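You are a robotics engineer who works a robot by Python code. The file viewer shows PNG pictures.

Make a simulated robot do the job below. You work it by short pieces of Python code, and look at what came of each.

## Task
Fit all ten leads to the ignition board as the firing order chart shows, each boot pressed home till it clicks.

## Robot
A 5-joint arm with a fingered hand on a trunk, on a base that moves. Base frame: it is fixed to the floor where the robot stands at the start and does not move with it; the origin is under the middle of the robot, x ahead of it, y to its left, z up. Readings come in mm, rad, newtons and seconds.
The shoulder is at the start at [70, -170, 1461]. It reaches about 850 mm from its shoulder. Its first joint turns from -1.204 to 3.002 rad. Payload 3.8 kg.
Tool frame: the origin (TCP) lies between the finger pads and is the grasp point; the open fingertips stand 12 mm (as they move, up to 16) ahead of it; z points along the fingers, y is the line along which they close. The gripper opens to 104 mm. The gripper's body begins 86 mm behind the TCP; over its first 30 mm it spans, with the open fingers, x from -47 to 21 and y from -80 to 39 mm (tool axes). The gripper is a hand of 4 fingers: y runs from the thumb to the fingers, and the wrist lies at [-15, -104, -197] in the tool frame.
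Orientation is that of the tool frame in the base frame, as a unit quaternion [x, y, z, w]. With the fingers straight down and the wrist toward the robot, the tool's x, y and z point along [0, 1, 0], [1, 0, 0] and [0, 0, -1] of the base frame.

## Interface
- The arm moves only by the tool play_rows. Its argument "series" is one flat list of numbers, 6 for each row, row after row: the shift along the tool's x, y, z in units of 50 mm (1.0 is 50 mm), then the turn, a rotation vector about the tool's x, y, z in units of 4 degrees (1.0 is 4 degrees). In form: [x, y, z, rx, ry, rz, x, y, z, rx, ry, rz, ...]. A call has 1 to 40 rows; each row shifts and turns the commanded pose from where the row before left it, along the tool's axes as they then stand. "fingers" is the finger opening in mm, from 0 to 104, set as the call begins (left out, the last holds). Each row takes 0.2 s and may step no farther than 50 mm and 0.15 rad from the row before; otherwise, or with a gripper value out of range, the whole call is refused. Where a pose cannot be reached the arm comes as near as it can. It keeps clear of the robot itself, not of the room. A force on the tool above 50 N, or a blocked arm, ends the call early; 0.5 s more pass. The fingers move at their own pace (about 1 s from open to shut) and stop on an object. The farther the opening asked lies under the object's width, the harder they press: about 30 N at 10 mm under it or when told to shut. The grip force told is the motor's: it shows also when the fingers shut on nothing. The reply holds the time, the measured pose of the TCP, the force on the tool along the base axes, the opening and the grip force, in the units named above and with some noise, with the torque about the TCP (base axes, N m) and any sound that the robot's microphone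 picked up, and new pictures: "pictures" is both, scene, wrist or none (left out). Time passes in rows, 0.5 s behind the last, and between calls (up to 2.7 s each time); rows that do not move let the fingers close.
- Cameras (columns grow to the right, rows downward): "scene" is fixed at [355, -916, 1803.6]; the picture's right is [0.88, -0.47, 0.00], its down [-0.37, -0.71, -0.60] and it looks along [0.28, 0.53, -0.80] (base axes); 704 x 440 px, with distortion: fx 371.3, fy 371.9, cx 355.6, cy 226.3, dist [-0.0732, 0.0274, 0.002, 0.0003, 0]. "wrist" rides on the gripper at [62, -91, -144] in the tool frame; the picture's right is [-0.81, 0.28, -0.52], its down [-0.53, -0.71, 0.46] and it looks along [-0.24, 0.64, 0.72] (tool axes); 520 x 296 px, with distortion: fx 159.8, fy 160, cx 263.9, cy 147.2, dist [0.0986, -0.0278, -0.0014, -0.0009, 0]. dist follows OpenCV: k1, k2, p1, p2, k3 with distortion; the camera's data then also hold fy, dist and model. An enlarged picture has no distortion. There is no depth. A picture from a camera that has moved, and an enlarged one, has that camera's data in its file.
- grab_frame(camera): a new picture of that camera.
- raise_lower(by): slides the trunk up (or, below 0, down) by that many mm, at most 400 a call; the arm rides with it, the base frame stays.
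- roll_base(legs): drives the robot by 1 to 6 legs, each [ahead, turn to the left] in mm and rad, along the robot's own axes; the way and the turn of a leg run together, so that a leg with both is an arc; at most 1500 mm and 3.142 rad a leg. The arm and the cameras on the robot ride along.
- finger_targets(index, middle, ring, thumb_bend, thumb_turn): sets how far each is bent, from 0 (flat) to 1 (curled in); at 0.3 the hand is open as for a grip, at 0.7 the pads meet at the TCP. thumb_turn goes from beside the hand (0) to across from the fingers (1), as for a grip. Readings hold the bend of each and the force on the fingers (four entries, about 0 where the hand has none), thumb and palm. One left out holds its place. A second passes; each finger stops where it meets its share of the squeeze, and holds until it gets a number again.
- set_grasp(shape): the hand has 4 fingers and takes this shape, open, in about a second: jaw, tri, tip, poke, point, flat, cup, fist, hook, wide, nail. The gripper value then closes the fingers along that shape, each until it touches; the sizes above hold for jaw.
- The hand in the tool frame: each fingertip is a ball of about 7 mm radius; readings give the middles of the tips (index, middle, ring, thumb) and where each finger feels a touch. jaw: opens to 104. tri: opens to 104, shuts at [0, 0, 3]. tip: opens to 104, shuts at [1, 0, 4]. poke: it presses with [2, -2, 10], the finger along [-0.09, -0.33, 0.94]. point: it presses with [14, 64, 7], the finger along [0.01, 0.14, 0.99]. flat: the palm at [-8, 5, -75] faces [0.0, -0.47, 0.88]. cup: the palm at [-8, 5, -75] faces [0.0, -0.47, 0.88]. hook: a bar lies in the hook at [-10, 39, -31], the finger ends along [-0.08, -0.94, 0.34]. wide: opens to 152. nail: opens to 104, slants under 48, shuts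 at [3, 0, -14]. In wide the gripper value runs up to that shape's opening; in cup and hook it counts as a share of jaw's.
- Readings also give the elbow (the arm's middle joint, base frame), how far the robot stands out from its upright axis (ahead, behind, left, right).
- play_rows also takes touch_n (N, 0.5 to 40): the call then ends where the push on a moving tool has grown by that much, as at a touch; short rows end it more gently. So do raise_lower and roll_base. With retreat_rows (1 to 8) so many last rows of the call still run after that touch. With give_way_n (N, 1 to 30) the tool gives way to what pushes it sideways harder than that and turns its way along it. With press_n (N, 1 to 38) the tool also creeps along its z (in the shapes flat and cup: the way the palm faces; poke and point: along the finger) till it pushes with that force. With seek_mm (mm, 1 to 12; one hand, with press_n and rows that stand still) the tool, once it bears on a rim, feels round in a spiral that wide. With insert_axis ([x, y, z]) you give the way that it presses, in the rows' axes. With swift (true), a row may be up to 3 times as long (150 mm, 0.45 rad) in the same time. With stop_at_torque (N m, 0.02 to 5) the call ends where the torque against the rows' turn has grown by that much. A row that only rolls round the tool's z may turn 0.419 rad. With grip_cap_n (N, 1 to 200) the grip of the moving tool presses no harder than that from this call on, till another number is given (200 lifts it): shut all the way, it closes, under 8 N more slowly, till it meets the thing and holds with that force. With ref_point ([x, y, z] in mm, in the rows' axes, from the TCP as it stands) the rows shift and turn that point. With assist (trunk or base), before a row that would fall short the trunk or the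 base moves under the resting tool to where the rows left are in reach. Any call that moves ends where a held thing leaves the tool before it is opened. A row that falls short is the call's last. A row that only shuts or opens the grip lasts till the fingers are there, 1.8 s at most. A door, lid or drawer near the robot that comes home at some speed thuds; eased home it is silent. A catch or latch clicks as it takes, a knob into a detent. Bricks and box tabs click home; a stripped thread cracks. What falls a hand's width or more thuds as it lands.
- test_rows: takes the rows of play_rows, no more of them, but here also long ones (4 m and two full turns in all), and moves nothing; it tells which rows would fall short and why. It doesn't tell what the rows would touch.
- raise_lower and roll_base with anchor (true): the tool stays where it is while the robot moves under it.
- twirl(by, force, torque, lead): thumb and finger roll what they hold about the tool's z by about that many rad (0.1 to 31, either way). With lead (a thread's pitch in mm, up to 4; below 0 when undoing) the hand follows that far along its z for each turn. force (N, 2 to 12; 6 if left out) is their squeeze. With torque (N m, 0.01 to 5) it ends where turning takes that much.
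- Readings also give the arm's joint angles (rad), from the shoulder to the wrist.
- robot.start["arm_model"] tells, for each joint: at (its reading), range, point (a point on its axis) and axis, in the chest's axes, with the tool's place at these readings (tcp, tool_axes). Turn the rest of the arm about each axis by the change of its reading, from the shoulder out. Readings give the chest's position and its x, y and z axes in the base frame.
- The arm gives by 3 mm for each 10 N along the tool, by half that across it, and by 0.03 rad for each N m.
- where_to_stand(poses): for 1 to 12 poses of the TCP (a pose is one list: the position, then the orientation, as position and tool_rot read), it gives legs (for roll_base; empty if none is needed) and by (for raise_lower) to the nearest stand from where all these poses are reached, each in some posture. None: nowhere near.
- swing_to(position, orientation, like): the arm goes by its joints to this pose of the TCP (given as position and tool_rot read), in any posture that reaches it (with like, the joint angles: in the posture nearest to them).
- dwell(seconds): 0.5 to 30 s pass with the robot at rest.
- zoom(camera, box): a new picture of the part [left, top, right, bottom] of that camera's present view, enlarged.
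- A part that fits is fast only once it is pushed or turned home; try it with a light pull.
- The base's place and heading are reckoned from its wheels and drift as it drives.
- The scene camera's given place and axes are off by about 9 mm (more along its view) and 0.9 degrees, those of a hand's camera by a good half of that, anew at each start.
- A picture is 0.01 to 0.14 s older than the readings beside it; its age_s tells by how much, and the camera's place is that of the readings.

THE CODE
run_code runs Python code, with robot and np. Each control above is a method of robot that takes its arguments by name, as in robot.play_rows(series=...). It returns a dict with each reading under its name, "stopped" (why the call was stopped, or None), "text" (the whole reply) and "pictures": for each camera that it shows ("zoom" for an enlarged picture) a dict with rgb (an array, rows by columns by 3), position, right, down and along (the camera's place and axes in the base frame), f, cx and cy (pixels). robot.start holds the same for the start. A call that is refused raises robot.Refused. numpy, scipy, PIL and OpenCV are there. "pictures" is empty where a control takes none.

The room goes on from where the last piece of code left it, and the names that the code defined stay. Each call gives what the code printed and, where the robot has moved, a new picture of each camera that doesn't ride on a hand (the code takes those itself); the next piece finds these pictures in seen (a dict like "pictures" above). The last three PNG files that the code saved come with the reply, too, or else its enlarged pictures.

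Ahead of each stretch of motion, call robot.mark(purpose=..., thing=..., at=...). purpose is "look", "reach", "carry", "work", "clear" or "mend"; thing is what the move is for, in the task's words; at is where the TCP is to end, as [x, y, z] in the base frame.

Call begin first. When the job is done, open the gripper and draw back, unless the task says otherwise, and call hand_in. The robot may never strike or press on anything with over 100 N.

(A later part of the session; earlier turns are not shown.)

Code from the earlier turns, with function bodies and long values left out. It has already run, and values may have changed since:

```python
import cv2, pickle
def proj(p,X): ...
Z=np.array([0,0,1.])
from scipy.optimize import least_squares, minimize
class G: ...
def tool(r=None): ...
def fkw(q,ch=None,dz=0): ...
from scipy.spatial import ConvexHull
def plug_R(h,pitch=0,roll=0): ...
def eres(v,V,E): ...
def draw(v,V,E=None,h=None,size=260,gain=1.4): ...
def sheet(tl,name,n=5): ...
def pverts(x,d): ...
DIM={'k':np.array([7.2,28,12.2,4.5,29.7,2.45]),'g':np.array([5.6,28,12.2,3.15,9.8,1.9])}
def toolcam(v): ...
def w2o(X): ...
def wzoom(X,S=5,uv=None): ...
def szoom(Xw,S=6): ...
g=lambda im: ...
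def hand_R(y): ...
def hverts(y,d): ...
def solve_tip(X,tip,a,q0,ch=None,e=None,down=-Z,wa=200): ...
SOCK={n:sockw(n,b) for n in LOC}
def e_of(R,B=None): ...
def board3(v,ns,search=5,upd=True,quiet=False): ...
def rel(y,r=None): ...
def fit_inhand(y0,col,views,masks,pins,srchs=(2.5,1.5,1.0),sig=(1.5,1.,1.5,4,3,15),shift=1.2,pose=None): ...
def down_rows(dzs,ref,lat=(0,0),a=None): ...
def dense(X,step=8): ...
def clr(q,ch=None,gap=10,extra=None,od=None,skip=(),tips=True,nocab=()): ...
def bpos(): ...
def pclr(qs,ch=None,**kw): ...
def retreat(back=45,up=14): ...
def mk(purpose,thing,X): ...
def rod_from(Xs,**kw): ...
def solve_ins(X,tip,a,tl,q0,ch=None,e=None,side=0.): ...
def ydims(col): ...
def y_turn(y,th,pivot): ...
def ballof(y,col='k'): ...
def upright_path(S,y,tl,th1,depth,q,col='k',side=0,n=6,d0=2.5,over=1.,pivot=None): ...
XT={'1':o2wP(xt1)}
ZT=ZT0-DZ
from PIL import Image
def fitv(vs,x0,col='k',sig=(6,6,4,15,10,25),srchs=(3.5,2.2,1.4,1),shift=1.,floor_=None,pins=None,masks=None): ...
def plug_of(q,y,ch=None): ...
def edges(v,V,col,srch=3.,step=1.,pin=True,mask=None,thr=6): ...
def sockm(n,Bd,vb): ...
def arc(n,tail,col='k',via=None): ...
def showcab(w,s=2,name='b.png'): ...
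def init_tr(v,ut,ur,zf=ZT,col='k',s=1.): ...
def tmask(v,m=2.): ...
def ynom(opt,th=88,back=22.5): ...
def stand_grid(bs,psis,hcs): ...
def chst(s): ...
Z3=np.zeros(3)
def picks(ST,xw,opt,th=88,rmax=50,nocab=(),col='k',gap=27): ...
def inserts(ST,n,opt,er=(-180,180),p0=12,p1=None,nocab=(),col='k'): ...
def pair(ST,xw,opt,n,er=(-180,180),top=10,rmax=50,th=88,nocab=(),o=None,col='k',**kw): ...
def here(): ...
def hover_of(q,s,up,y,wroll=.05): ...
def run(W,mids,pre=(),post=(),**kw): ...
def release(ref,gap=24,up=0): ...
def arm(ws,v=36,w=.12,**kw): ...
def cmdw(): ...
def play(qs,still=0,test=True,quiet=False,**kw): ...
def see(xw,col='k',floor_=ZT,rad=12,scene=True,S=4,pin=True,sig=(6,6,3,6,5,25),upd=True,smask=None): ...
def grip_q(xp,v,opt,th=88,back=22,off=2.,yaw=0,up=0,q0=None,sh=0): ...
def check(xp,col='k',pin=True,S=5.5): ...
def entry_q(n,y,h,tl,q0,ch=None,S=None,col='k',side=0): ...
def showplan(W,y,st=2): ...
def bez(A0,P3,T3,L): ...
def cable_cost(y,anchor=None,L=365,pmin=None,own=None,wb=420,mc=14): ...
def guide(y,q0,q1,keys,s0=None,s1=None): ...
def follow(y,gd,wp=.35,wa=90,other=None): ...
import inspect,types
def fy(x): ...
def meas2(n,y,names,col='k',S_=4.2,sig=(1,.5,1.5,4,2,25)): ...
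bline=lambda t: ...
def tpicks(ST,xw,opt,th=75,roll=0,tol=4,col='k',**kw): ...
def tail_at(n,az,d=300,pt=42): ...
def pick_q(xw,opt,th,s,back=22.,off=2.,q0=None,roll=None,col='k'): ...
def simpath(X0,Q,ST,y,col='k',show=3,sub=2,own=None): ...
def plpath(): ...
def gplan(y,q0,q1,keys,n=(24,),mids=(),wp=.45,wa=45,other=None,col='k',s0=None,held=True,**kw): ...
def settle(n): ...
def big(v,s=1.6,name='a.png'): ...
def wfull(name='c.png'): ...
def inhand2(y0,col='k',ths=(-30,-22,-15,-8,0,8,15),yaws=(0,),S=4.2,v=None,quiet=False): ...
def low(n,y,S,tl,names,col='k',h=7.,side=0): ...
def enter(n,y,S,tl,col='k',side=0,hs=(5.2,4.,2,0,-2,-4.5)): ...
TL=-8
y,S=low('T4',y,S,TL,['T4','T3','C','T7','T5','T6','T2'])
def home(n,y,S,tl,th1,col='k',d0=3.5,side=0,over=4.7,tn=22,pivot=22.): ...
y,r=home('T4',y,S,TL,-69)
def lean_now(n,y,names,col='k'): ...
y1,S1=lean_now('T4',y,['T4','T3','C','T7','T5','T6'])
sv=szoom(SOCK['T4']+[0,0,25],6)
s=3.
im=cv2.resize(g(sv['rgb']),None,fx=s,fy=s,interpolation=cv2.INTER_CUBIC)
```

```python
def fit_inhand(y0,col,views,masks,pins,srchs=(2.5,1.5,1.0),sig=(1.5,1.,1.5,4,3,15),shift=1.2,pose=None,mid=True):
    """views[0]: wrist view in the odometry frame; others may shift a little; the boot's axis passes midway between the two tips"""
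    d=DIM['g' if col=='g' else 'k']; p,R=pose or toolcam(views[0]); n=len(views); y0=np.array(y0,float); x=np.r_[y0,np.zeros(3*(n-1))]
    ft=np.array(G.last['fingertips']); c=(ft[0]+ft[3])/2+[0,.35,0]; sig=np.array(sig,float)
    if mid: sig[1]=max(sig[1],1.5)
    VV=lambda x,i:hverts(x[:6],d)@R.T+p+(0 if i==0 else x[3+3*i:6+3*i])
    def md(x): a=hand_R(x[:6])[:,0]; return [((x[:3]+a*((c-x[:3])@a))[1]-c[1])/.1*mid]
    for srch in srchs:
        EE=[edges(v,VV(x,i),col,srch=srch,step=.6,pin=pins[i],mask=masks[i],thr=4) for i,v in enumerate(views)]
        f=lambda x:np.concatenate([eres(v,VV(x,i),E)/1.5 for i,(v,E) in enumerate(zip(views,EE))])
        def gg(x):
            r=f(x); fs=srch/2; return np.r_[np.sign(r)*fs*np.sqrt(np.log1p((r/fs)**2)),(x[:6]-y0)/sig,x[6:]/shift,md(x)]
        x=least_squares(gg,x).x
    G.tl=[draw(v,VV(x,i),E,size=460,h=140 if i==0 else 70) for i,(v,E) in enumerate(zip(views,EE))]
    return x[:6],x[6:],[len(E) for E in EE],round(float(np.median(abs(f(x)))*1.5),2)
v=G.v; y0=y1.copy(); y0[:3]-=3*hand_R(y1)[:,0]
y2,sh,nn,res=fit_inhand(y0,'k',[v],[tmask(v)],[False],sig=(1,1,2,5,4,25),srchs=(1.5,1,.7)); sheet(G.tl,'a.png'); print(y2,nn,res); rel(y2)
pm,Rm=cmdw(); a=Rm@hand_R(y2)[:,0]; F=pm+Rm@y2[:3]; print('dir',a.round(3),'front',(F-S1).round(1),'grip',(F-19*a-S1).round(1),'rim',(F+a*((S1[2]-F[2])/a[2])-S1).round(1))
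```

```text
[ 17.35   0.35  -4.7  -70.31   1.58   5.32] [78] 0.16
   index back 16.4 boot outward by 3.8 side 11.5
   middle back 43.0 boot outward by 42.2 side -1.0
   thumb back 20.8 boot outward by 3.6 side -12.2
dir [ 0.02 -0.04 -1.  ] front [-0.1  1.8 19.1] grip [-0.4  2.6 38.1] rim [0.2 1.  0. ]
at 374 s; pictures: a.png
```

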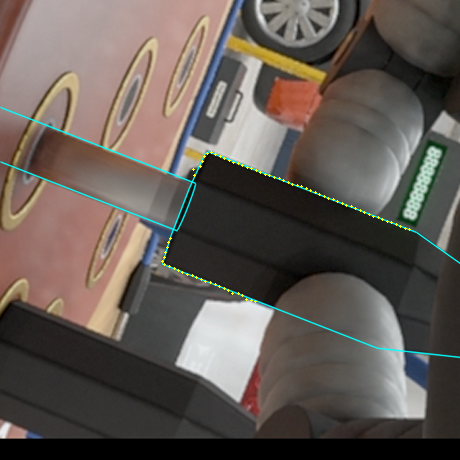

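```python
y=y2; S=S1
def press(n,y,S,th1,pivot,col='k',over=4.7,tn=22,first=-.3):
    pm,Rm=cmdw(); a=hand_R(y)[:,0]; ref=y[:3]-pivot*a; X0=pm+Rm@ref; H=X0[2]-S[2]-pivot+over; q=G.q; qs=[]
    for dz in np.r_[first,np.linspace(0,H,int(np.ceil(H/2.5))+1)[1:]]:
        y2=y_turn(y,y[3]+(th1-y[3])*np.clip(dz/max(H-6,1),0,1),pivot); q,_,e,er=solve_tip(np.r_[S[:2],X0[2]-dz],ref,hand_R(y2)[:,0],q); assert er<.05; qs.append(q)
    print('clear',pclr(qs[:-2],gap=10,skip=('boot '+n,)))
    r=play(qs,touch_n=tn,test=False); p,R=tool(); G.v=wzoom(p+R@(y2[:3]-a*2),4.2); big(G.v,1.8,'b.png'); pm,Rm=cmdw(); print('front-S',(pm+Rm@y2[:3]-S).round(1)); return y2,r
y,r=press('T4',y,S,-67,18.6)
```

```text
clear ((4.9, 'idx2', 'cap', 8), (27.5, 'th0', '8', 0))
t 377.1 stop None pos [ 590.2 -522.8  959.7] F [-0.2, -1.1, 21.9] M [0.0, 0.23, 0.02] gap 8.1 grip 25.9 hc 1450.1 psi 52.5 {'touch': [[3.3, 6.8, -11.1], None, None, [-2.7, -8.7, -12.2]], 'heard': 'snap'}
front-S [-0.3  0.3 -4. ]
at 377 s; pictures: scene, b.png
```

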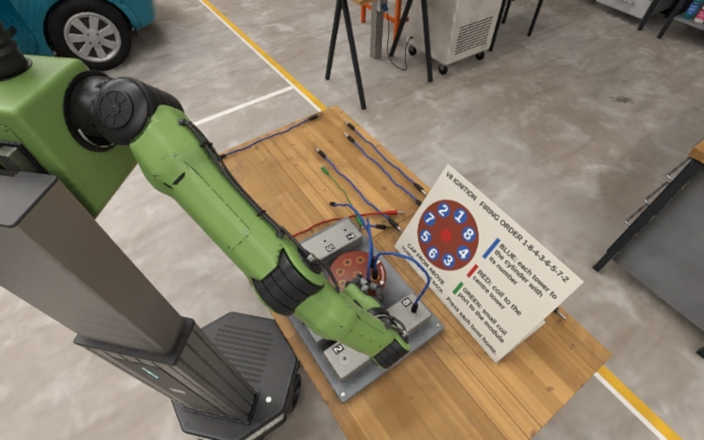

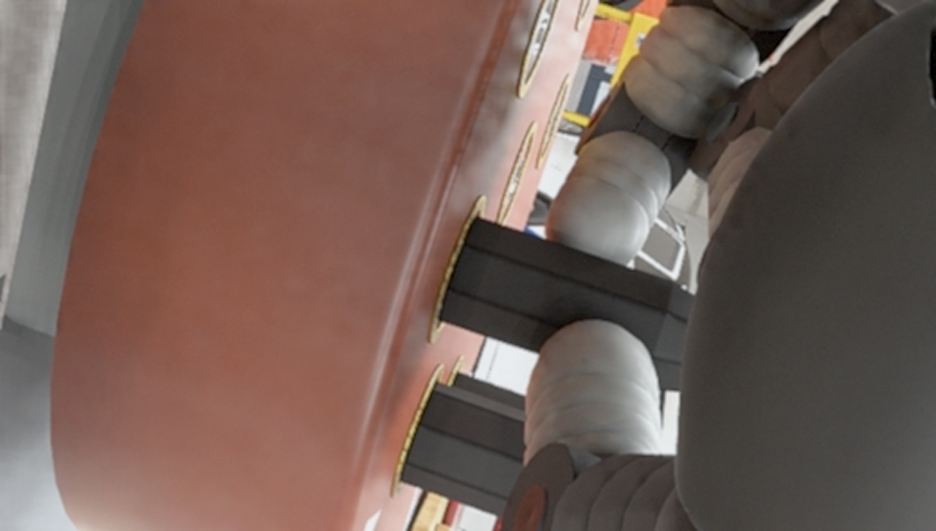

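```python
def pull_go(n,y,pivot=21.,thing='blue lead',gap=24,back=38,up=22,dz=(-3,-5.5,-7)):
    ref=y[:3]-pivot*hand_R(y)[:,0]; r=play(down_rows(list(dz),ref),still=2,test=False); f=r['mean force'][2]
    if f>-2.5: print('NOT HOLDING?',f); return False
    ws=retreat(back,up); mk('clear',thing+' in '+n,fkw(ws[-1])[0]); release(ref,gap); G.done.append(n); print(pclr(ws,gap=gap)); arm(ws,v=22); return True
pull_go('T4',y,18.6)
sv=szoom(np.array([740,-340,900]),6); big(sv,1.8,'a.png'); big(szoom(np.array([670,-430,980]),4),1.6,'b.png'); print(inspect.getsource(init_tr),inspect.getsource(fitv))
```

```text
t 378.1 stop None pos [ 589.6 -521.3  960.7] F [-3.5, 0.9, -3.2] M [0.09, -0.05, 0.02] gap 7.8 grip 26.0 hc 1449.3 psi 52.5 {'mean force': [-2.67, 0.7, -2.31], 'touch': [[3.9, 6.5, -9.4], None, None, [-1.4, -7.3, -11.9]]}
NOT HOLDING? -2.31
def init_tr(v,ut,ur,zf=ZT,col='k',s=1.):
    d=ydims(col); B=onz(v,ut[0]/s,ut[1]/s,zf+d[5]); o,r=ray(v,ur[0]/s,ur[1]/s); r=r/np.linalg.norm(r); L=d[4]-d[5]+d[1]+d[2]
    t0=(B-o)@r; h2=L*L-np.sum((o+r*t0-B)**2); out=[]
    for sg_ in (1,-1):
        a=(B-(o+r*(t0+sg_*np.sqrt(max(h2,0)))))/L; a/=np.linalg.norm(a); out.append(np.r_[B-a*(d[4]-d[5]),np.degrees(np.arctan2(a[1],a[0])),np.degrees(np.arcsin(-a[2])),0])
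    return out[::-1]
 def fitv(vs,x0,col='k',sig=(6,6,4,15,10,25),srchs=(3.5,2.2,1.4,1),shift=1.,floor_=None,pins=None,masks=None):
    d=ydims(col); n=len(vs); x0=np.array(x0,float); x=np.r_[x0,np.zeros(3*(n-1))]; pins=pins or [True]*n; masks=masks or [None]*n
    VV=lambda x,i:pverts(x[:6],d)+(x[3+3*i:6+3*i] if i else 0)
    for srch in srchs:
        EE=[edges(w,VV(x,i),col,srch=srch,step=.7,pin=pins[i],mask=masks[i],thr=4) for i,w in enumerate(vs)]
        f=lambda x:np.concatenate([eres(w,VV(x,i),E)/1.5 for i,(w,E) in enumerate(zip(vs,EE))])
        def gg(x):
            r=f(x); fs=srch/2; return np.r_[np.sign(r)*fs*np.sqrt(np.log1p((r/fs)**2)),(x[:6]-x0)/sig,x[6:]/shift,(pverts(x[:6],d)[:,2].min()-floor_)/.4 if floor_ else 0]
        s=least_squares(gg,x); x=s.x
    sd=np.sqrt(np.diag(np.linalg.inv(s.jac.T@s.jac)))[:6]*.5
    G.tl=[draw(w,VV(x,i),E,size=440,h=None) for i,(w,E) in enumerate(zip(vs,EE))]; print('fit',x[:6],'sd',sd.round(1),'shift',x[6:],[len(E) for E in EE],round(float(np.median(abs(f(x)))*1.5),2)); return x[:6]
at 378 s; pictures: scene, a.png, b.png
```

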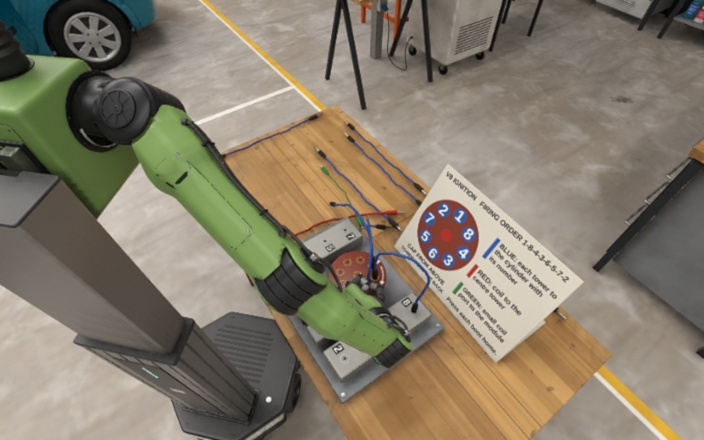

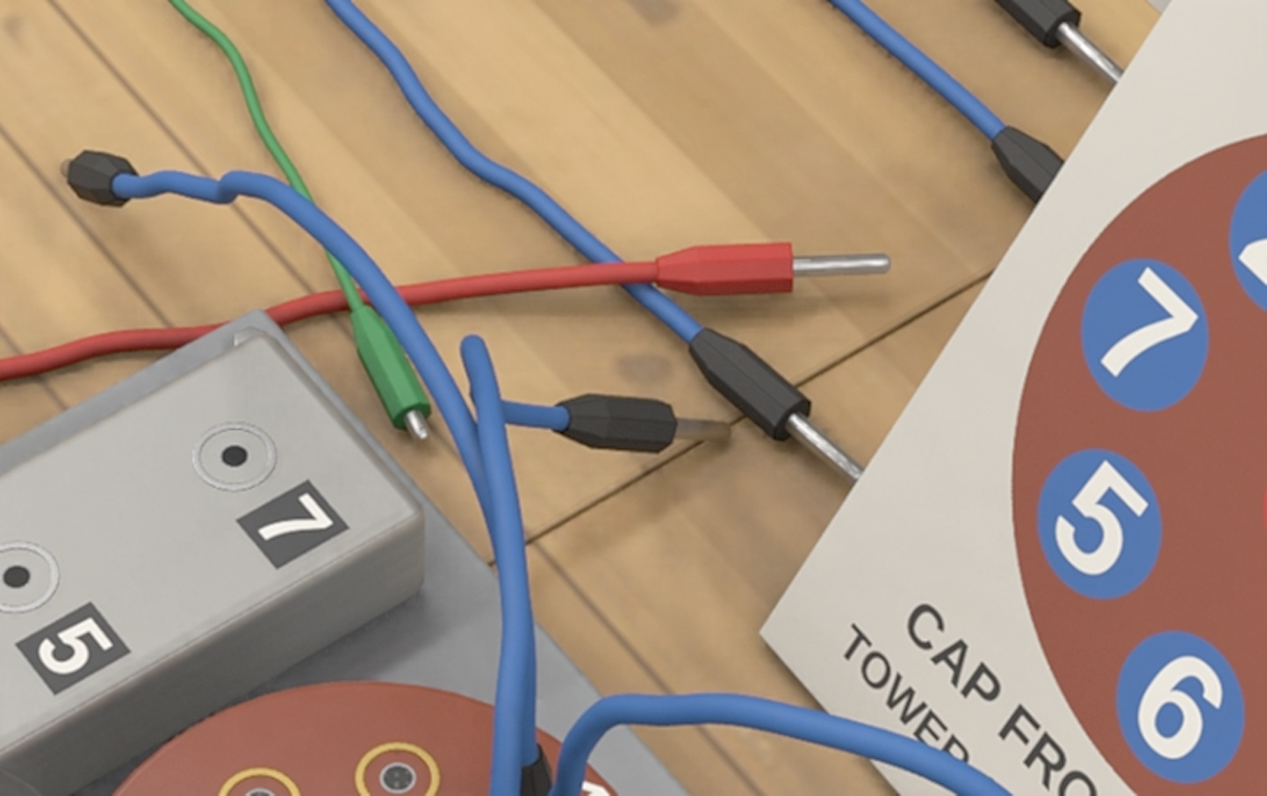

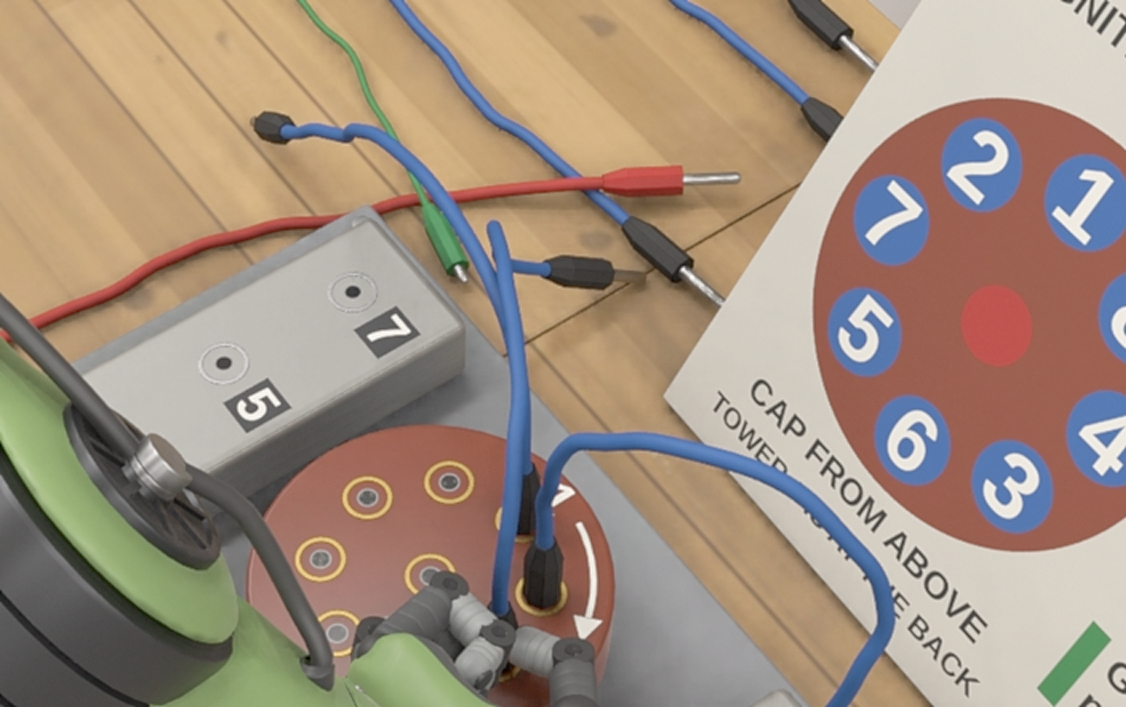

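```python
def pull_go(n,y,pivot=21.,thing='blue lead',gap=24,back=38,up=22,dz=None):
    ref=y[:3]-pivot*hand_R(y)[:,0]; F=G.last['force'][2] if 'force' in G.last else 17.
    if dz is None: D=max(F,0)/3.5+2.4; dz=(-D*.42,-D*.78,-D)
    r=play(down_rows(list(dz),ref),still=2,test=False); f=r['mean force'][2]
    if f>-2.5: print('NOT HOLDING?',f); return False
    mk('clear',thing+' in '+n,fkw(retreat(back,up)[-1])[0]); release(ref,gap); G.done.append(n); ws=retreat(back,up); print(pclr(ws,gap=gap)); arm(ws,v=22); return True
print([k_ for k_ in G.last if 'orce' in k_])
pull_go('T4',y,18.6,dz=(-1.6,))
sv=szoom(np.array([740,-340,900]),6); c=init_tr(sv,(722,433),(566,418),s=1.8); print(c)
for x0 in c: x=fitv([sv],x0,floor_=ZT,sig=(3,3,3,8,8,25))
```

```text
['wrist_force', 'mean force', 'finger_force', 'finger forces']
t 378.8 stop None pos [ 589.5 -521.4  961.3] F [-2.8, 0.2, -8.5] M [0.07, -0.1, 0.01] gap 7.9 grip 26.0 hc 1450.6 psi 52.5 {'mean force': [-2.84, 0.36, -7.39], 'touch': [[4.1, 7.0, -10.0], None, None, [0.0, -8.2, -12.0]]}
((9.1, 'idx0', 'boot T4', 0), (44.4, 'th0', '8', 0))
t 381.5 stop None pos [ 563.6 -548.6  992.6] F [-0.1, -1.0, 0.1] M [-0.05, 0.0, 0.03] gap 24.8 grip 0.1 hc 1450.3 psi 52.5 
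[array([ 751.16, -339.7 ,  879.19,   -0.23,   36.46,    0.  ]), array([ 764.05, -319.53,  847.91,  -66.73,  -34.78,    0.  ])]
fit [ 750.26 -338.79  879.31   -0.98   35.75   -6.22] sd [0.1 0.2 0.2 0.4 0.3 1.7] shift [] [118] 0.24
fit [ 759.34 -332.41  867.    -29.96   -0.    -39.86] sd [0.3 0.7 0.9 1.5 1.8 2.3] shift [] [131] 0.59
at 381 s; pictures: scene, 952_zoom.png
```

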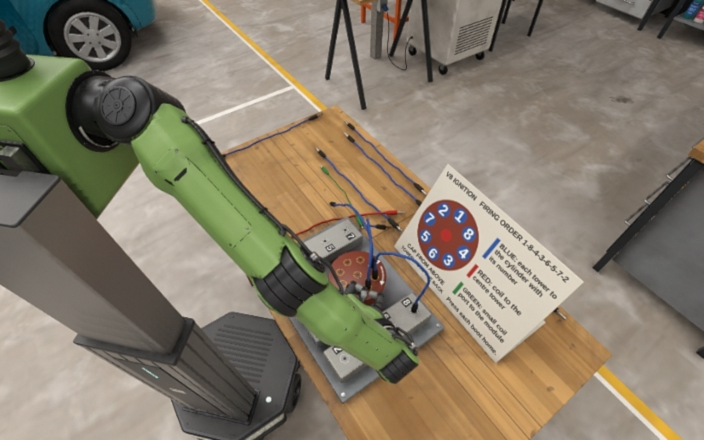

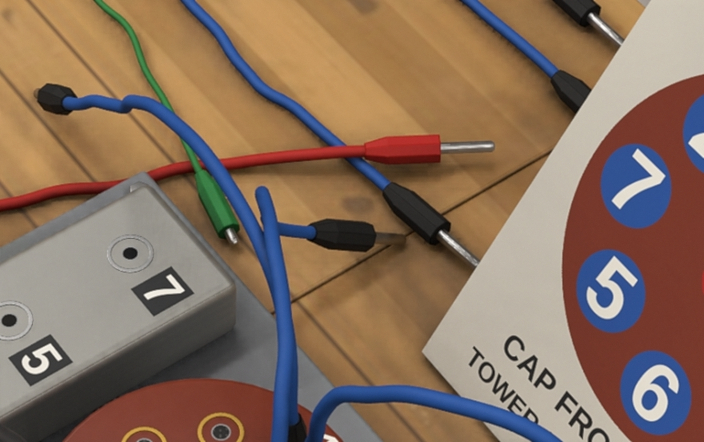

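```python
XT['4']=np.array([750.26,-338.79,879.31,-1.,35.75,-6.2]); G.cab['4']=arc('T4',XT['4']); showcab(szoom(np.array([670,-430,980]),4),1.6,'b.png')
def pull_go(n,y,pivot=21.,thing='blue lead',gap=24,back=38,up=22,dz=None):
    ref=y[:3]-pivot*hand_R(y)[:,0]; F=G.last['wrist_force'][2]
    if dz is None: D=max(F,0)/3.3+2.1; dz=(-D*.42,-D*.78,-D)
    r=play(down_rows(list(dz),ref),still=2,test=False); f=r['mean force'][2]
    if f>-2.5: print('NOT HOLDING?',f); return False
    mk('clear',thing+' in '+n,fkw(retreat(back,up)[-1])[0]); release(ref,gap); G.done.append(n); ws=retreat(back,up); print(pclr(ws,gap=gap)); arm(ws,v=22); return True
ST=stand_grid([bpos()],np.arange(12,93,8.),[1449,1380,1310])
for th in (70,85,100):
  for opt in 'BA':
    PK=picks(ST,XT['4'],opt,th,60,nocab=('4',))
    for s,P_ in zip(ST,PK):
        for a in P_:
            if a['hard'][0]>0: print(th,opt,s[2:].round(),a['q'].round(2),a['roll'],a['hard'],a['soft'])
```

```text
70 B [  12. 1310.] [ 1.01  0.04  0.48 -1.84  1.93] -33 (9.9, 'idx1', 'table') (18.6, 'fore2', '1')
70 B [  28. 1380.] [ 0.8   0.28  0.57 -1.79  1.92] -22 (15.6, 'idx1', 'table') (34.9, 'fore2', '1')
70 B [  36. 1380.] [ 0.67  0.39  0.74 -1.89  1.91] -13 (17.7, 'idx2', 'chart') (27.9, 'fore2', '1')
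70 B [  52. 1449.] [ 0.58  0.55  0.41 -1.61  1.95] 0 (17.1, 'idx2', 'chart') (73.2, 'palm3', '1')
70 B [  60. 1449.] [ 0.44  0.62  0.47 -1.65  1.96] 10 (17.7, 'idx2', 'chart') (66.1, 'palm3', '1')
70 B [  68. 1449.] [ 0.32  0.68  0.44 -1.64  1.98] 20 (17.8, 'th1', 'table') (57.7, 'palm3', '1')
70 A [  60. 1310.] [-0.59  1.12  0.81  1.2   1.28] -37 (2.4, 'palm', 'chart') (-47.5, 'fore2', '8')
at 381 s; pictures: b.png
```

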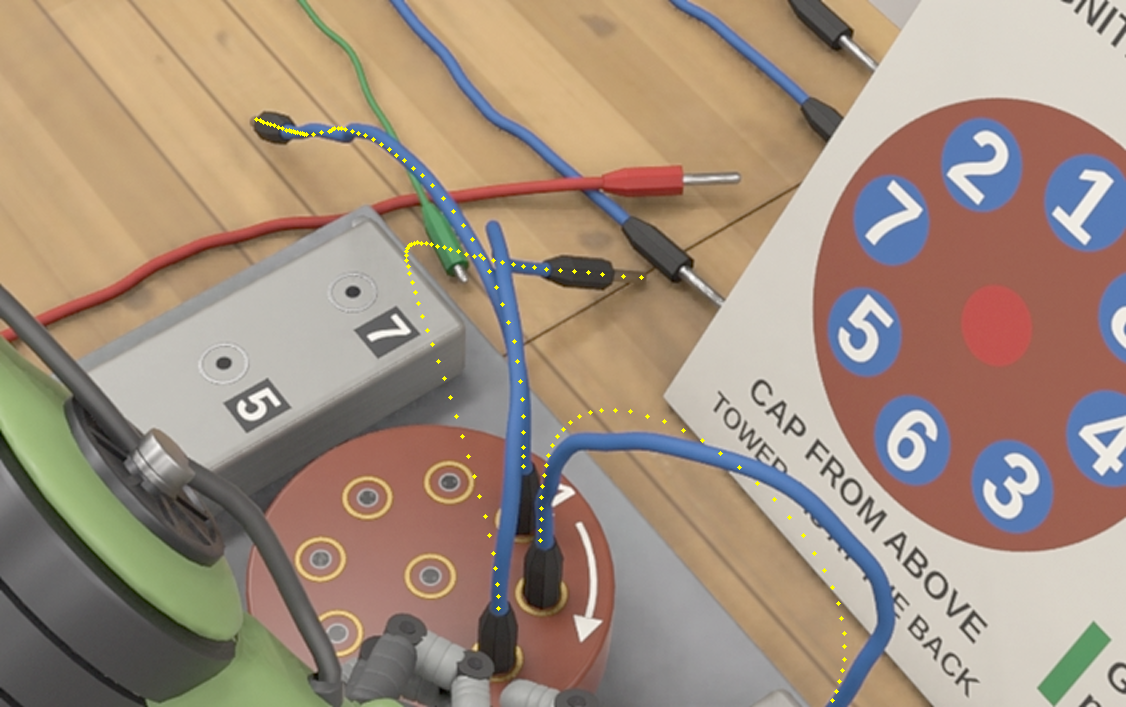

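```python
xt=XT['4']; a_=plug_R(*xt[3:5])[:,0]; kink=xt[:3]-62*a_; a2=plug_R(52,55)[:,0]
R_=rod_from(np.array([SOCK['T4']+[0,0,40],SOCK['T4']+[10,15,105],[645,-440,1080],kink-60*a2,kink,kink+67*a2]),L=343); X=R_.solve(SOCK['T4']+[0,0,40],Z,end=(kink,a2),obst=False,it=800)
G.cab['4']=np.vstack([dense(X[:R_.n+1],8),[kink+a_*t for t in range(8,92,10)]]); showcab(szoom(np.array([670,-430,980]),4),1.6,'b.png'); print(X[:,2].max())
o=pair(stand_grid([bpos()],np.arange(30,56,3.),[1449,1425,1400,1375]),xt,'B','c4',top=8,th=68,p0=20,p1=22,nocab=('4',))
```

```text
1064.612343314257
2.8 [ 104. -291.   39. 1425.] | pick [ 0.66  0.41  0.57 -1.7   1.96] roll -12 (18.0, 'idx2', 'chart') (52.3, 'fore2', '1') | e 27 [-0.78  0.84  0.64  1.55 -0.74] (12.0, 'idx2', 'bankR') (119.8, 'th1', '8')
3.1 [ 104. -291.   42. 1425.] | pick [ 0.61  0.45  0.62 -1.73  1.96] roll -9 (17.7, 'idx2', 'chart') (50.6, 'fore2', '1') | e 28 [-0.76  0.81  0.52  1.63 -0.75] (12.0, 'idx2', 'bankR') (119.4, 'th1', '8')
3.1 [ 104. -291.   36. 1425.] | pick [ 0.72  0.37  0.5  -1.66  1.96] roll -15 (18.4, 'idx2', 'chart') (55.3, 'fore2', '1') | e 25 [-0.79  0.87  0.74  1.47 -0.73] (12.0, 'idx2', 'bankR') (120.5, 'th1', '8')
3.5 [ 104. -291.   30. 1400.] | pick [ 0.76  0.3   0.57 -1.73  1.95] roll -20 (16.3, 'idx1', 'table') (41.4, 'fore2', '1') | e 27 [-0.84  0.99  0.95  1.37 -0.7 ] (12.0, 'idx2', 'bankR') (119.2, 'th1', '8')
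3.6 [ 104. -291.   33. 1425.] | pick [ 0.78  0.33  0.41 -1.61  1.95] roll -19 (17.1, 'idx1', 'table') (60.1, 'fore2', '1') | e 23 [-0.79  0.89  0.83  1.39 -0.72] (12.0, 'idx2', 'bankR') (121.5, 'th1', '8')
3.7 [ 104. -291.   33. 1400.] | pick [ 0.71  0.34  0.64 -1.77  1.95] roll -17 (17.9, 'idx1', 'table') (38.3, 'fore2', '1') | e 29 [-0.84  0.97  0.86  1.45 -0.72] (12.0, 'idx2', 'bankR') (118.1, 'th1', '8')
3.9 [ 104. -291.   36. 1400.] | pick [ 0.66  0.38  0.7  -1.81  1.95] roll -14 (18.2, 'idx2', 'chart') (36.2, 'fore2', '1') | e 31 [-0.85  0.94  0.78  1.52 -0.74] (12.0, 'idx2', 'bankR') (117.2, 'th1', '8')
3.9 [ 104. -291.   39. 1400.] | pick [ 0.61  0.42  0.74 -1.83  1.95] roll -11 (17.9, 'idx2', 'chart') (34.7, 'fore2', '1') | e 33 [-0.85  0.91  0.69  1.6  -0.75] (12.0, 'idx2', 'bankR') (116.6, 'th1', '8')
at 381 s; pictures: b.png
```

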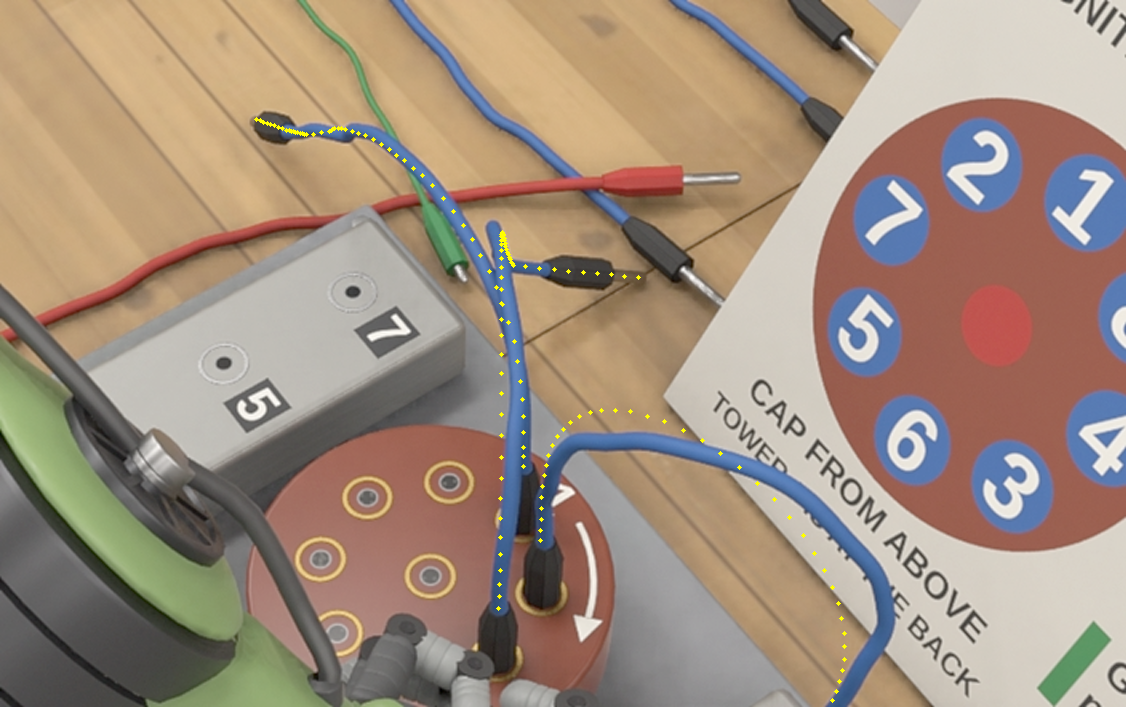

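```python
s1=np.r_[bpos(),38,1421]; qg,yg,ro=pick_q(xt,'B',68,s1); qh=hover_of(qg,s1,30,yg); print(qg,ro,qh,clr(qh,chst(s1),27,od=Z3))
yn=ynom('B',70)
keys=[([548,-545,1060],225,72),([560,-400,1120],170,55),([660,-290,1110],100,40),([760,-300,1000],30,35)]
W=gplan(yn,G.q,qh,keys,n=(4,20),mids=[s1],held=False,gap=27,ms=26,wp=.3,wa=10); Q,ST=plpath()
def listpath(y,st=2):
    Q,ST=plpath()
    for q,s in list(zip(Q,ST))[::st]: print(s[2:].round(),plug_of(q,y,chst(s))[:5].round(),q.round(2),'e %.0f'%e_of(fkw(q,chst(s))[1]))
listpath(yn); W1=W
```

```text
[ 0.68  0.4   0.55 -1.69  1.96] -13.247105657784658 [ 0.65  0.42  0.69 -1.81  1.93] ((22.0, 'idx2', 'chart'), (16.4, 'ring2', '4'))
cost 21757 hard 24 idx2 @23 soft 13 palm3 @3 top 1124 len 710
[  52. 1450.] [ 562. -556.  971. -166.   88.] [-0.9   0.88  0.68  1.66 -0.81] e 47
[  52. 1450.] [ 548. -533. 1035. -180.   59.] [-1.    1.07  0.8   1.83 -0.3 ] e 50
[  52. 1450.] [ 558. -477. 1128. -161.    5.] [-1.03  1.38  0.96  1.89  0.7 ] e -180
[  47. 1441.] [ 541. -514. 1118. -166.    5.] [-1.03  1.38  0.96  1.89  0.7 ] e 176
[  43. 1431.] [ 522. -549. 1108. -171.    5.] [-1.03  1.38  0.96  1.89  0.7 ] e 171
[  38. 1421.] [ 499. -582. 1098. -175.    5.] [-1.03  1.38  0.96  1.89  0.7 ] e 166
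[  38. 1421.] [ 541. -503. 1116. -166.   18.] [-0.93  1.51  1.15  1.78  0.58] e 63
[  38. 1421.] [ 572. -429. 1121. -166.   25.] [-0.81  1.56  1.33  1.53  0.6 ] e 59
[  38. 1421.] [ 598. -365. 1114. -175.   25.] [-0.7   1.54  1.5   1.18  0.75] e 47
[  38. 1421.] [ 630. -314. 1101.  167.   19.] [-0.61  1.44  1.65  0.74  0.97] e 27
[  38. 1421.] [ 669. -281. 1083.  141.   12.] [-0.53  1.27  1.79  0.22  1.18] e 125
[  38. 1421.] [ 708. -272. 1063.  110.    2.] [-0.4   1.02  1.92 -0.37  1.32] e 98
[  38. 1421.] [ 742. -282. 1036.   77.   -4.] [-0.19  0.74  1.93 -0.98  1.44] e 71
[  38. 1421.] [ 763. -297.  996.   47.    3.] [ 0.1   0.54  1.74 -1.5   1.58] e 49
[  38. 1421.] [ 766. -318.  950.   20.   20.] [ 0.39  0.45  1.3  -1.82  1.75] e -176
[  38. 1421.] [ 758. -344.  906.   -1.   34.] [ 0.65  0.42  0.69 -1.81  1.93] e 166
at 381 s; pictures: none, as the robot has not moved
```

```python
s0=here(); qg,yg,ro=pick_q(xt,'B',66,s0); qh=hover_of(qg,s0,30,yg); print(qg,ro,qh,clr(qh,chst(s0),27,od=Z3),clr(qg,chst(s0),27,od=Z3))
keys=[([535,-490,1060],200,65),([570,-380,1115],170,45),([670,-285,1095],100,25),([760,-300,1000],30,25)]
W1=gplan(yn,G.q,qh,keys,n=(22,),held=False,gap=27,ms=24,wp=.3,wa=8); listpath(yn)
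s1=np.r_[bpos(),35,s0[3]]; I=inserts(np.array([s1]),'c4','B',p0=20,p1=22)[0]; print(I)
yn=ynom('B',68); qe,e=entry_q('c4',yn,22,0,I[0]['q'],ch=chst(s1),S=SOCK['c4']); qu=hover_of(qg,s0,25,yg)
keys=[([745,-315,1000],30,40),([680,-300,1090],75,50),([585,-320,1105],120,58),([490,-400,1080],165,65),([450,-520,1040],200,72),([485,-615,1000],225,80)]
W=gplan(yn,qu,qe,keys,n=(18,10),mids=[s1],wp=.4,wa=40,nocab=('4',),other=cable_cost(yn,SOCK['T4'],own='4')); listpath(yn); print({k_:v_.round().min() for k_,v_ in G.cinfo.items()})
```

```text
[ 0.48  0.54  0.57 -1.65  2.01] 1.2961896217053233 [ 0.44  0.57  0.73 -1.78  1.99] ((24.3, 'idx2', 'chart'), (15.7, 'ring2', '4')) ((16.8, 'idx2', 'chart'), (2.6, 'ring1', '4'))
cost 18090 hard 25 idx2 @21 soft 9 palm3 @4 top 1122 len 585
[  52. 1450.] [ 562. -556.  971. -166.   88.] [-0.9   0.88  0.68  1.66 -0.81] e 47
[  52. 1450.] [ 544. -534. 1021.  174.   66.] [-0.99  1.01  0.79  1.81 -0.44] e 48
[  52. 1450.] [ 543. -500. 1077. -171.   39.] [-1.03  1.2   0.91  1.89  0.05] e 58
[  52. 1450.] [ 569. -439. 1125. -157.   10.] [-1.02  1.45  1.06  1.79  0.64] e -176
[  52. 1450.] [ 593. -379. 1126. -162.   -5.] [-0.97  1.56  1.18  1.52  1.06] e -175
[  52. 1450.] [ 622. -327. 1106.  178.  -12.] [-0.91  1.58  1.28  1.16  1.46] e 172
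[  52. 1450.] [ 661. -284. 1075.  150.  -13.] [-0.86  1.53  1.39  0.72  1.79] e 149
[  52. 1450.] [ 706. -260. 1039.  121.  -11.] [-0.77  1.38  1.54  0.18  2.  ] e 120
[  52. 1450.] [ 746. -260. 1010.   89.   -8.] [-0.59  1.12  1.7  -0.49  2.04] e 86
[  52. 1450.] [ 771. -279.  980.   55.   -2.] [-0.29  0.82  1.69 -1.14  1.99] e 54
[  52. 1450.] [ 776. -304.  942.   26.   15.] [ 0.08  0.63  1.36 -1.64  1.95] e 26
[  52. 1450.] [ 758. -337.  908.   -1.   32.] [ 0.44  0.57  0.73 -1.78  1.99] e -177
[{'q': array([-0.72,  0.81,  0.71,  1.4 , -0.72]), 'q0': array([-0.79,  0.9 ,  0.76,  1.5 , -0.75]), 'e': 19, 'hard': (12.0, 'idx2', 'bankR'), 'soft': (109.3, 'idx1', '4')}]
code182:11: RuntimeWarning: invalid value encountered in arcsin
  p,R=fkw(q,ch); A=R@hand_R(y); a=A[:,0]; h=np.degrees(np.arctan2(a[1],a[0])); pt=np.degrees(np.arcsin(-a[2])); B=plug_R(h,pt).T@A
Traceback (most recent call last):
  File "code292", line 7, in <module>
    W=gplan(yn,qu,qe,keys,n=(18,10),mids=[s1],wp=.4,wa=40,nocab=('4',),other=cable_cost(yn,SOCK['T4'],own='4')); listpath(yn); print({k_:v_.round().min() for k_,v_ in G.cinfo.items()})
  File "code270", line 2, in gplan
    s0=here() if s0 is None else s0; gd=guide(y,q0,q1,keys,s0,mids[-1] if len(mids) else None); ex=plugx(y,col) if held else None
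                                        ~~~~~^^^^^^^^^^^^^^^^^^^^^^^^^^^^^^^^^^^^^^^^^^^^^^^^^
  File "code246", line 5, in guide
    K=[plug_of(q0,y,chst(s0))[:5]]+[np.r_[k_[0],k_[1:]] for k_ in keys]+[plug_of(q1,y,chst(s1))[:5]]; D=np.array([np.r_[k_[:3],150*plug_R(*k_[3:5])[:,0]] for k_ in K]); s=np.r_[0,np.cumsum(np.linalg.norm(np.diff(D,axis=0),axis=1))]; sp_=PchipInterpolator(s/s[-1],D)
                                                                                                                                                                                                                                             ~~~~~~~~~~~~~~~~~^^^^^^^^^^^
ValueError: `x` must contain only finite values.
at 381 s; pictures: none, as the robot has not moved
```

```python
def plug_of(q,y,ch=None):
    p,R=fkw(q,ch); A=R@hand_R(y); a=A[:,0]; h=np.degrees(np.arctan2(a[1],a[0])); pt=np.degrees(np.arcsin(np.clip(-a[2],-1,1))); B=plug_R(h,pt).T@A
    return np.r_[p+R@y[:3],h,pt,(np.degrees(np.arctan2(B[2,1],B[1,1]))+90)%180-90]
W=gplan(yn,qu,qe,keys,n=(18,10),mids=[s1],wp=.4,wa=40,nocab=('4',),other=cable_cost(yn,SOCK['T4'],own='4')); listpath(yn); print({k_:v_.round().min() for k_,v_ in G.cinfo.items()})
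```

```text
cost 57088 hard 28 idx2 @1 soft 14 wrist @17 top 1083 len 715
[  52. 1450.] [ 757. -337.  902.   -1.   34.] [ 0.45  0.56  0.71 -1.76  2.  ] e -178
[  52. 1450.] [ 760. -325.  951.   22.   37.] [ 0.27  0.63  1.15 -1.88  1.68] e -156
[  52. 1450.] [ 751. -316. 1000.   43.   36.] [ 0.07  0.72  1.56 -1.88  1.46] e -132
[  52. 1450.] [ 731. -306. 1041.   63.   36.] [-0.17  0.85  1.91 -1.76  1.33] e -105
[  52. 1450.] [ 703. -289. 1059.   87.   38.] [-0.44  1.05  2.12 -1.49  1.3 ] e -77
[  52. 1450.] [ 668. -262. 1044.  121.   40.] [-0.7   1.3   2.15 -1.03  1.26] e -48
[  52. 1450.] [ 624. -240. 1020.  161.   32.] [-0.88  1.54  1.99 -0.33  1.17] e -16
[  52. 1450.] [ 572. -263. 1031. -171.   18.] [-0.97  1.63  1.74  0.46  0.97] e -176
[  52. 1450.] [ 520. -309. 1060. -157.   17.] [-1.02  1.54  1.6   1.04  0.64] e -172
[  52. 1450.] [ 472. -343. 1065.  159.   57.] [-1.03  1.1   1.5   1.5  -0.45] e 59
[  47. 1450.] [ 466. -375. 1065.  154.   57.] [-1.03  1.1   1.5   1.5  -0.45] e 54
[  42. 1450.] [ 458. -405. 1065.  149.   57.] [-1.03  1.1   1.5   1.5  -0.45] e 50
[  37. 1450.] [ 447. -435. 1065.  144.   57.] [-1.03  1.1   1.5   1.5  -0.45] e 45
[  35. 1450.] [ 444. -464. 1058.  135.   61.] [-1.04  1.08  1.45  1.52 -0.53] e 41
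[  35. 1450.] [ 448. -502. 1041.  127.   66.] [-1.04  1.04  1.32  1.58 -0.63] e 40
[  35. 1450.] [ 456. -549. 1022.  124.   72.] [-1.04  1.02  1.17  1.61 -0.69] e 39
[  35. 1450.] [ 476. -596. 1001.  124.   81.] [-1.01  1.01  1.03  1.58 -0.74] e 38
[  35. 1450.] [ 507. -631.  980.  120.   88.] [-0.91  0.98  0.88  1.53 -0.75] e 34
{'E': np.float64(0.0), 'hand': np.float64(-24.0), 'obst': np.float64(42.0)}
at 381 s; pictures: none, as the robot has not moved
```

```python
for psi,n_ in ((24,(10,16)),(24,(13,14)),(14,(10,16))):
    s1=np.r_[bpos(),psi,s0[3]]; I=inserts(np.array([s1]),'c4','B',p0=20,p1=22)[0]; qe,e=entry_q('c4',yn,22,0,I[0]['q'],ch=chst(s1),S=SOCK['c4'])
    keys=[([745,-315,1000],25,40),([690,-285,1085],65,45),([590,-280,1105],105,50),([505,-400,1100],150,58),([465,-520,1050],190,70),([490,-615,1000],215,80)]
    W=gplan(yn,qu,qe,keys,n=n_,mids=[s1],wp=.3,wa=30,nocab=('4',),other=cable_cost(yn,SOCK['T4'],own='4')); listpath(yn,3); print(e,{k_:v_.round().min() for k_,v_ in G.cinfo.items()})
```

```text
cost 42997 hard 28 idx2 @1 soft 40 plug @10 top 1108 len 803
[  52. 1450.] [ 757. -337.  902.   -1.   34.] [ 0.45  0.56  0.71 -1.76  2.  ] e -178
[  52. 1450.] [ 757. -312.  975.   35.   37.] [ 0.19  0.66  1.35 -1.89  1.53] e -144
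[  52. 1450.] [ 718. -273. 1041.   66.   36.] [-0.06  0.75  1.9  -1.84  1.24] e -108
[  52. 1450.] [ 636. -195. 1086.  111.   38.] [-0.28  0.8   2.31 -1.49  0.78] e -56
[  47. 1450.] [ 612. -203. 1100.  121.   39.] [-0.34  0.79  2.39 -1.28  0.59] e -41
[  40. 1450.] [ 619. -266. 1100.  114.   39.] [-0.34  0.79  2.39 -1.28  0.59] e -48
[  33. 1450.] [ 618. -329. 1100.  107.   39.] [-0.34  0.79  2.39 -1.28  0.59] e -55
[  26. 1450.] [ 609. -391. 1100.  100.   39.] [-0.34  0.79  2.39 -1.28  0.59] e -62
[  24. 1450.] [ 573. -353. 1099.  123.   45.] [-0.55  0.9   2.36 -0.59  0.31] e -25
[  24. 1450.] [ 519. -349. 1087.  144.   57.] [-0.76  1.11  2.11  0.32 -0.03] e 14
[  24. 1450.] [ 472. -421. 1067.  147.   67.] [-0.93  1.24  1.82  0.95 -0.36] e 35
[  24. 1450.] [ 458. -518. 1035.  136.   77.] [-1.03  1.23  1.53  1.24 -0.64] e 40
[  24. 1450.] [ 488. -604.  996.  125.   87.] [-0.95  1.12  1.26  1.26 -0.71] e 32
21.324301974825104 {'E': np.float64(0.0), 'hand': np.float64(21.0), 'obst': np.float64(42.0)}
cost 40711 hard 28 idx2 @1 soft 50 th1 @7 top 1092 len 754
[  52. 1450.] [ 757. -337.  902.   -1.   34.] [ 0.45  0.56  0.71 -1.76  2.  ] e -178
[  52. 1450.] [ 758. -314.  975.   35.   37.] [ 0.19  0.66  1.35 -1.89  1.52] e -144
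[  52. 1450.] [ 725. -294. 1041.   62.   37.] [-0.08  0.79  1.88 -1.85  1.29] e -110
[  52. 1450.] [ 665. -261. 1073.   93.   39.] [-0.36  0.94  2.24 -1.62  1.13] e -75
[  52. 1450.] [ 585. -194. 1081.  135.   38.] [-0.59  1.09  2.39 -1.07  0.88] e -31
[  47. 1450.] [ 563. -204. 1087.  144.   37.] [-0.64  1.13  2.39 -0.8   0.77] e -17
[  40. 1450.] [ 571. -260. 1087.  137.   37.] [-0.64  1.13  2.39 -0.8   0.77] e -24
[  33. 1450.] [ 571. -318. 1087.  130.   37.] [-0.64  1.13  2.39 -0.8   0.77] e -31
[  26. 1450.] [ 564. -375. 1087.  123.   37.] [-0.64  1.13  2.39 -0.8   0.77] e -38
[  24. 1450.] [ 530. -367. 1075.  153.   48.] [-0.76  1.25  2.25 -0.16  0.34] e -2
[  24. 1450.] [ 486. -400. 1062.  167.   64.] [-0.91  1.33  1.95  0.67 -0.19] e 32
[  24. 1450.] [ 460. -487. 1042.  145.   75.] [-1.03  1.27  1.64  1.14 -0.58] e 41
[  24. 1450.] [ 475. -579. 1007.  121.   84.] [-0.99  1.15  1.34  1.27 -0.72] e 35
[  24. 1450.] [ 526. -645.  969.   61.   90.] [-0.81  1.02  1.1   1.19 -0.67] e 21
21.324301974825104 {'E': np.float64(0.0), 'hand': np.float64(19.0), 'obst': np.float64(42.0)}
cost 78276 hard 28 idx2 @1 soft 51 th1 @6 top 1121 len 833
[  52. 1450.] [ 757. -337.  902.   -1.   34.] [ 0.45  0.56  0.71 -1.76  2.  ] e -178
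[  52. 1450.] [ 755. -311.  978.   37.   37.] [ 0.17  0.66  1.39 -1.89  1.51] e -142
[  52. 1450.] [ 705. -270. 1041.   73.   41.] [-0.03  0.73  1.9  -1.89  1.09] e -105
[  52. 1450.] [ 595. -189. 1078.  119.   41.] [-0.07  0.55  2.29 -1.88  0.5 ] e -68
[  47. 1450.] [ 560. -187. 1092.  120.   34.] [-0.05  0.41  2.39 -1.89  0.39] e -66
[  40. 1450.] [ 569. -244. 1092.  113.   34.] [-0.05  0.41  2.39 -1.89  0.39] e -73
[  33. 1450.] [ 572. -303. 1092.  106.   34.] [-0.05  0.41  2.39 -1.89  0.39] e -80
[  26. 1450.] [ 566. -361. 1092.   99.   34.] [-0.05  0.41  2.39 -1.89  0.39] e -87
[  19. 1450.] [ 554. -418. 1092.   92.   34.] [-0.05  0.41  2.39 -1.89  0.39] e -95
[  14. 1450.] [ 565. -415. 1088.  104.   43.] [-0.21  0.35  2.4  -1.33 -0.04] e -62
[  14. 1450.] [ 543. -368. 1109.   97.   42.] [-0.58  0.46  2.27 -0.13 -0.14] e -28
[  14. 1450.] [ 483. -409. 1090.  107.   57.] [-0.78  0.86  2.05  0.55 -0.29] e -0
[  14. 1450.] [ 453. -493. 1052.  126.   69.] [-0.9   1.15  1.78  0.92 -0.41] e 19
[  14. 1450.] [ 471. -581. 1010.  137.   79.] [-0.9   1.16  1.55  0.97 -0.51] e 19
[  14. 1450.] [ 526. -645.  969.  -78.   90.] [-0.72  0.99  1.38  0.81 -0.61] e 6
5.657031899067837 {'E': np.float64(0.0), 'hand': np.float64(24.0), 'obst': np.float64(42.0)}
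at 381 s; pictures: none, as the robot has not moved
```

```python
mk('reach','free end of the blue lead from tower 4',fkw(qg)[0])
run(W1,(),fingers=27)
xp,v=see(XT['4']); big(v,2.4,'b.png')
```

```text
t 389.9 stop None pos [ 753.2 -301.1  960.1] F [-0.4, 0.1, 0.4] M [0.0, 0.0, -0.03] gap 26.3 grip 0.1 hc 1450.6 psi 52.5 
t 392.4 stop None pos [ 728.9 -337.8  910.4] F [-0.1, -0.8, 0.5] M [0.01, 0.0, 0.0] gap 26.3 grip 0.1 hc 1450.6 psi 52.5 
fit [ 744.86 -338.89  879.38    0.31   33.4    10.5 ] sd [0.1 0.2 0.3 0.6 0.8 0.6] shift [] [137] 0.14
fit [ 744.85 -338.7   879.61   -0.35   34.04   12.4 ] sd [0.1 0.1 0.2 0.2 0.3 1.4] shift [ 1.47 -0.26  0.1 ] [134, 73] 0.14
moved [ 0.5 -0.2  0.3  0.3 -1.7 18.6]
at 392 s; pictures: scene, a.png, b.png
```

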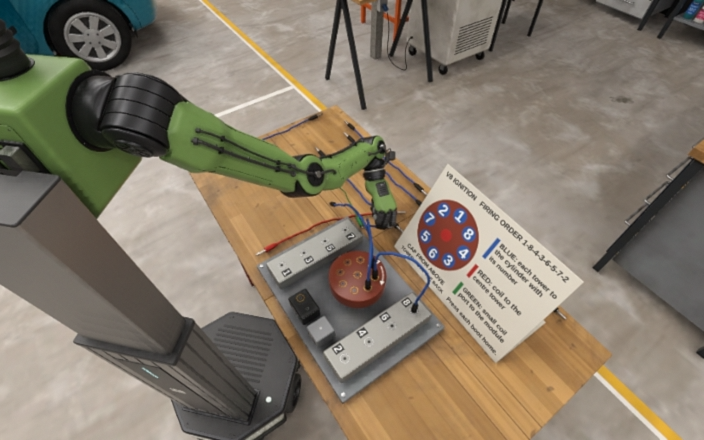

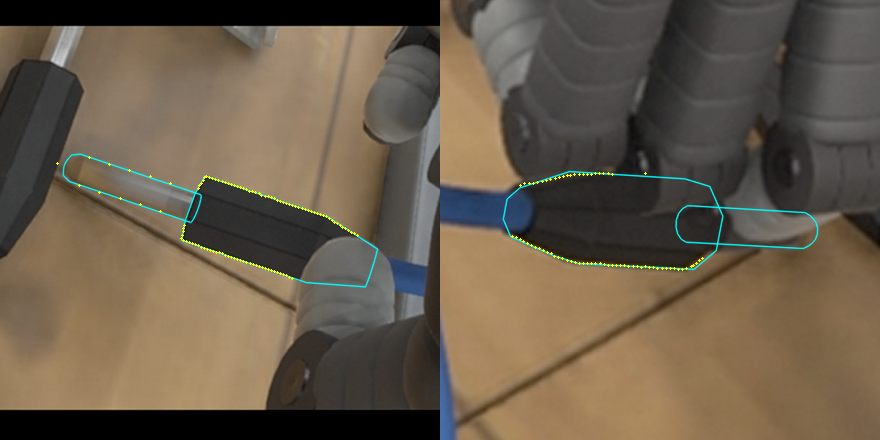

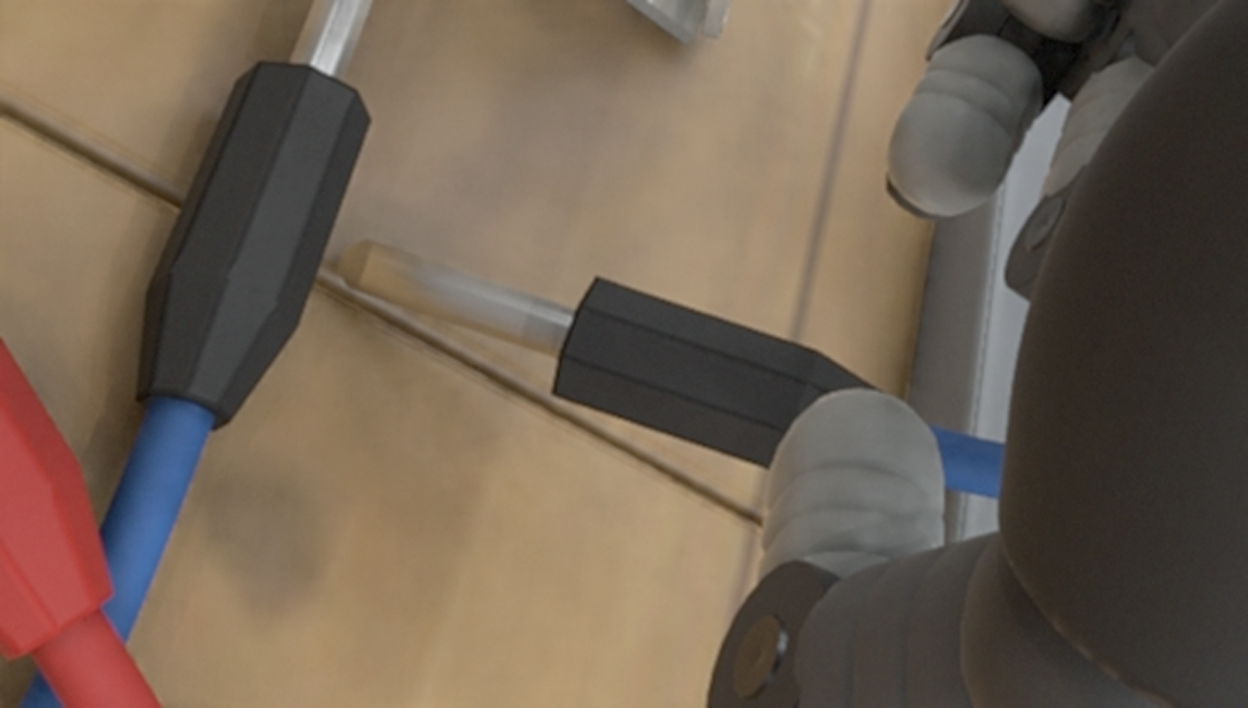

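```python
def descend2(xp,v,opt='B',th=70,back=22.,off=2.,col='k',ups=(12,),pin=True):
    qs=[grip_q(xp,v,opt,th=th,back=back,off=off,up=u) for u in list(ups)+[0]]; print(qs[-1],clr(qs[-1],gap=27))
    arm(qs,v=14,still=1); return check(xp,col,pin)
x,y=descend2(xp,v,th=68)
```

```text
[ 0.49  0.55  0.56 -1.64  2.  ] ((16.1, 'idx2', 'chart'), (3.6, 'ring1', '4'))
t 393.8 stop None pos [ 724.6 -337.4  880.1] F [0.4, -0.2, -0.6] M [0.0, -0.03, 0.02] gap 26.3 grip 0.0 hc 1450.6 psi 52.5 
fit [ 746.65 -337.91  881.86    2.04   31.47   12.66] sd [0.1 0.2 0.2 0.3 0.3 1.1] shift [] [139] 0.16
[ 23.5   -2.6   -7.55 -70.77  -2.02   0.  ]
   index back 23.8 boot outward by -0.8 side 22.7
   middle back 44.1 boot outward by 26.3 side -2.4
   thumb back 22.0 boot outward by 0.1 side -19.7
at 394 s; pictures: scene, c.png
```

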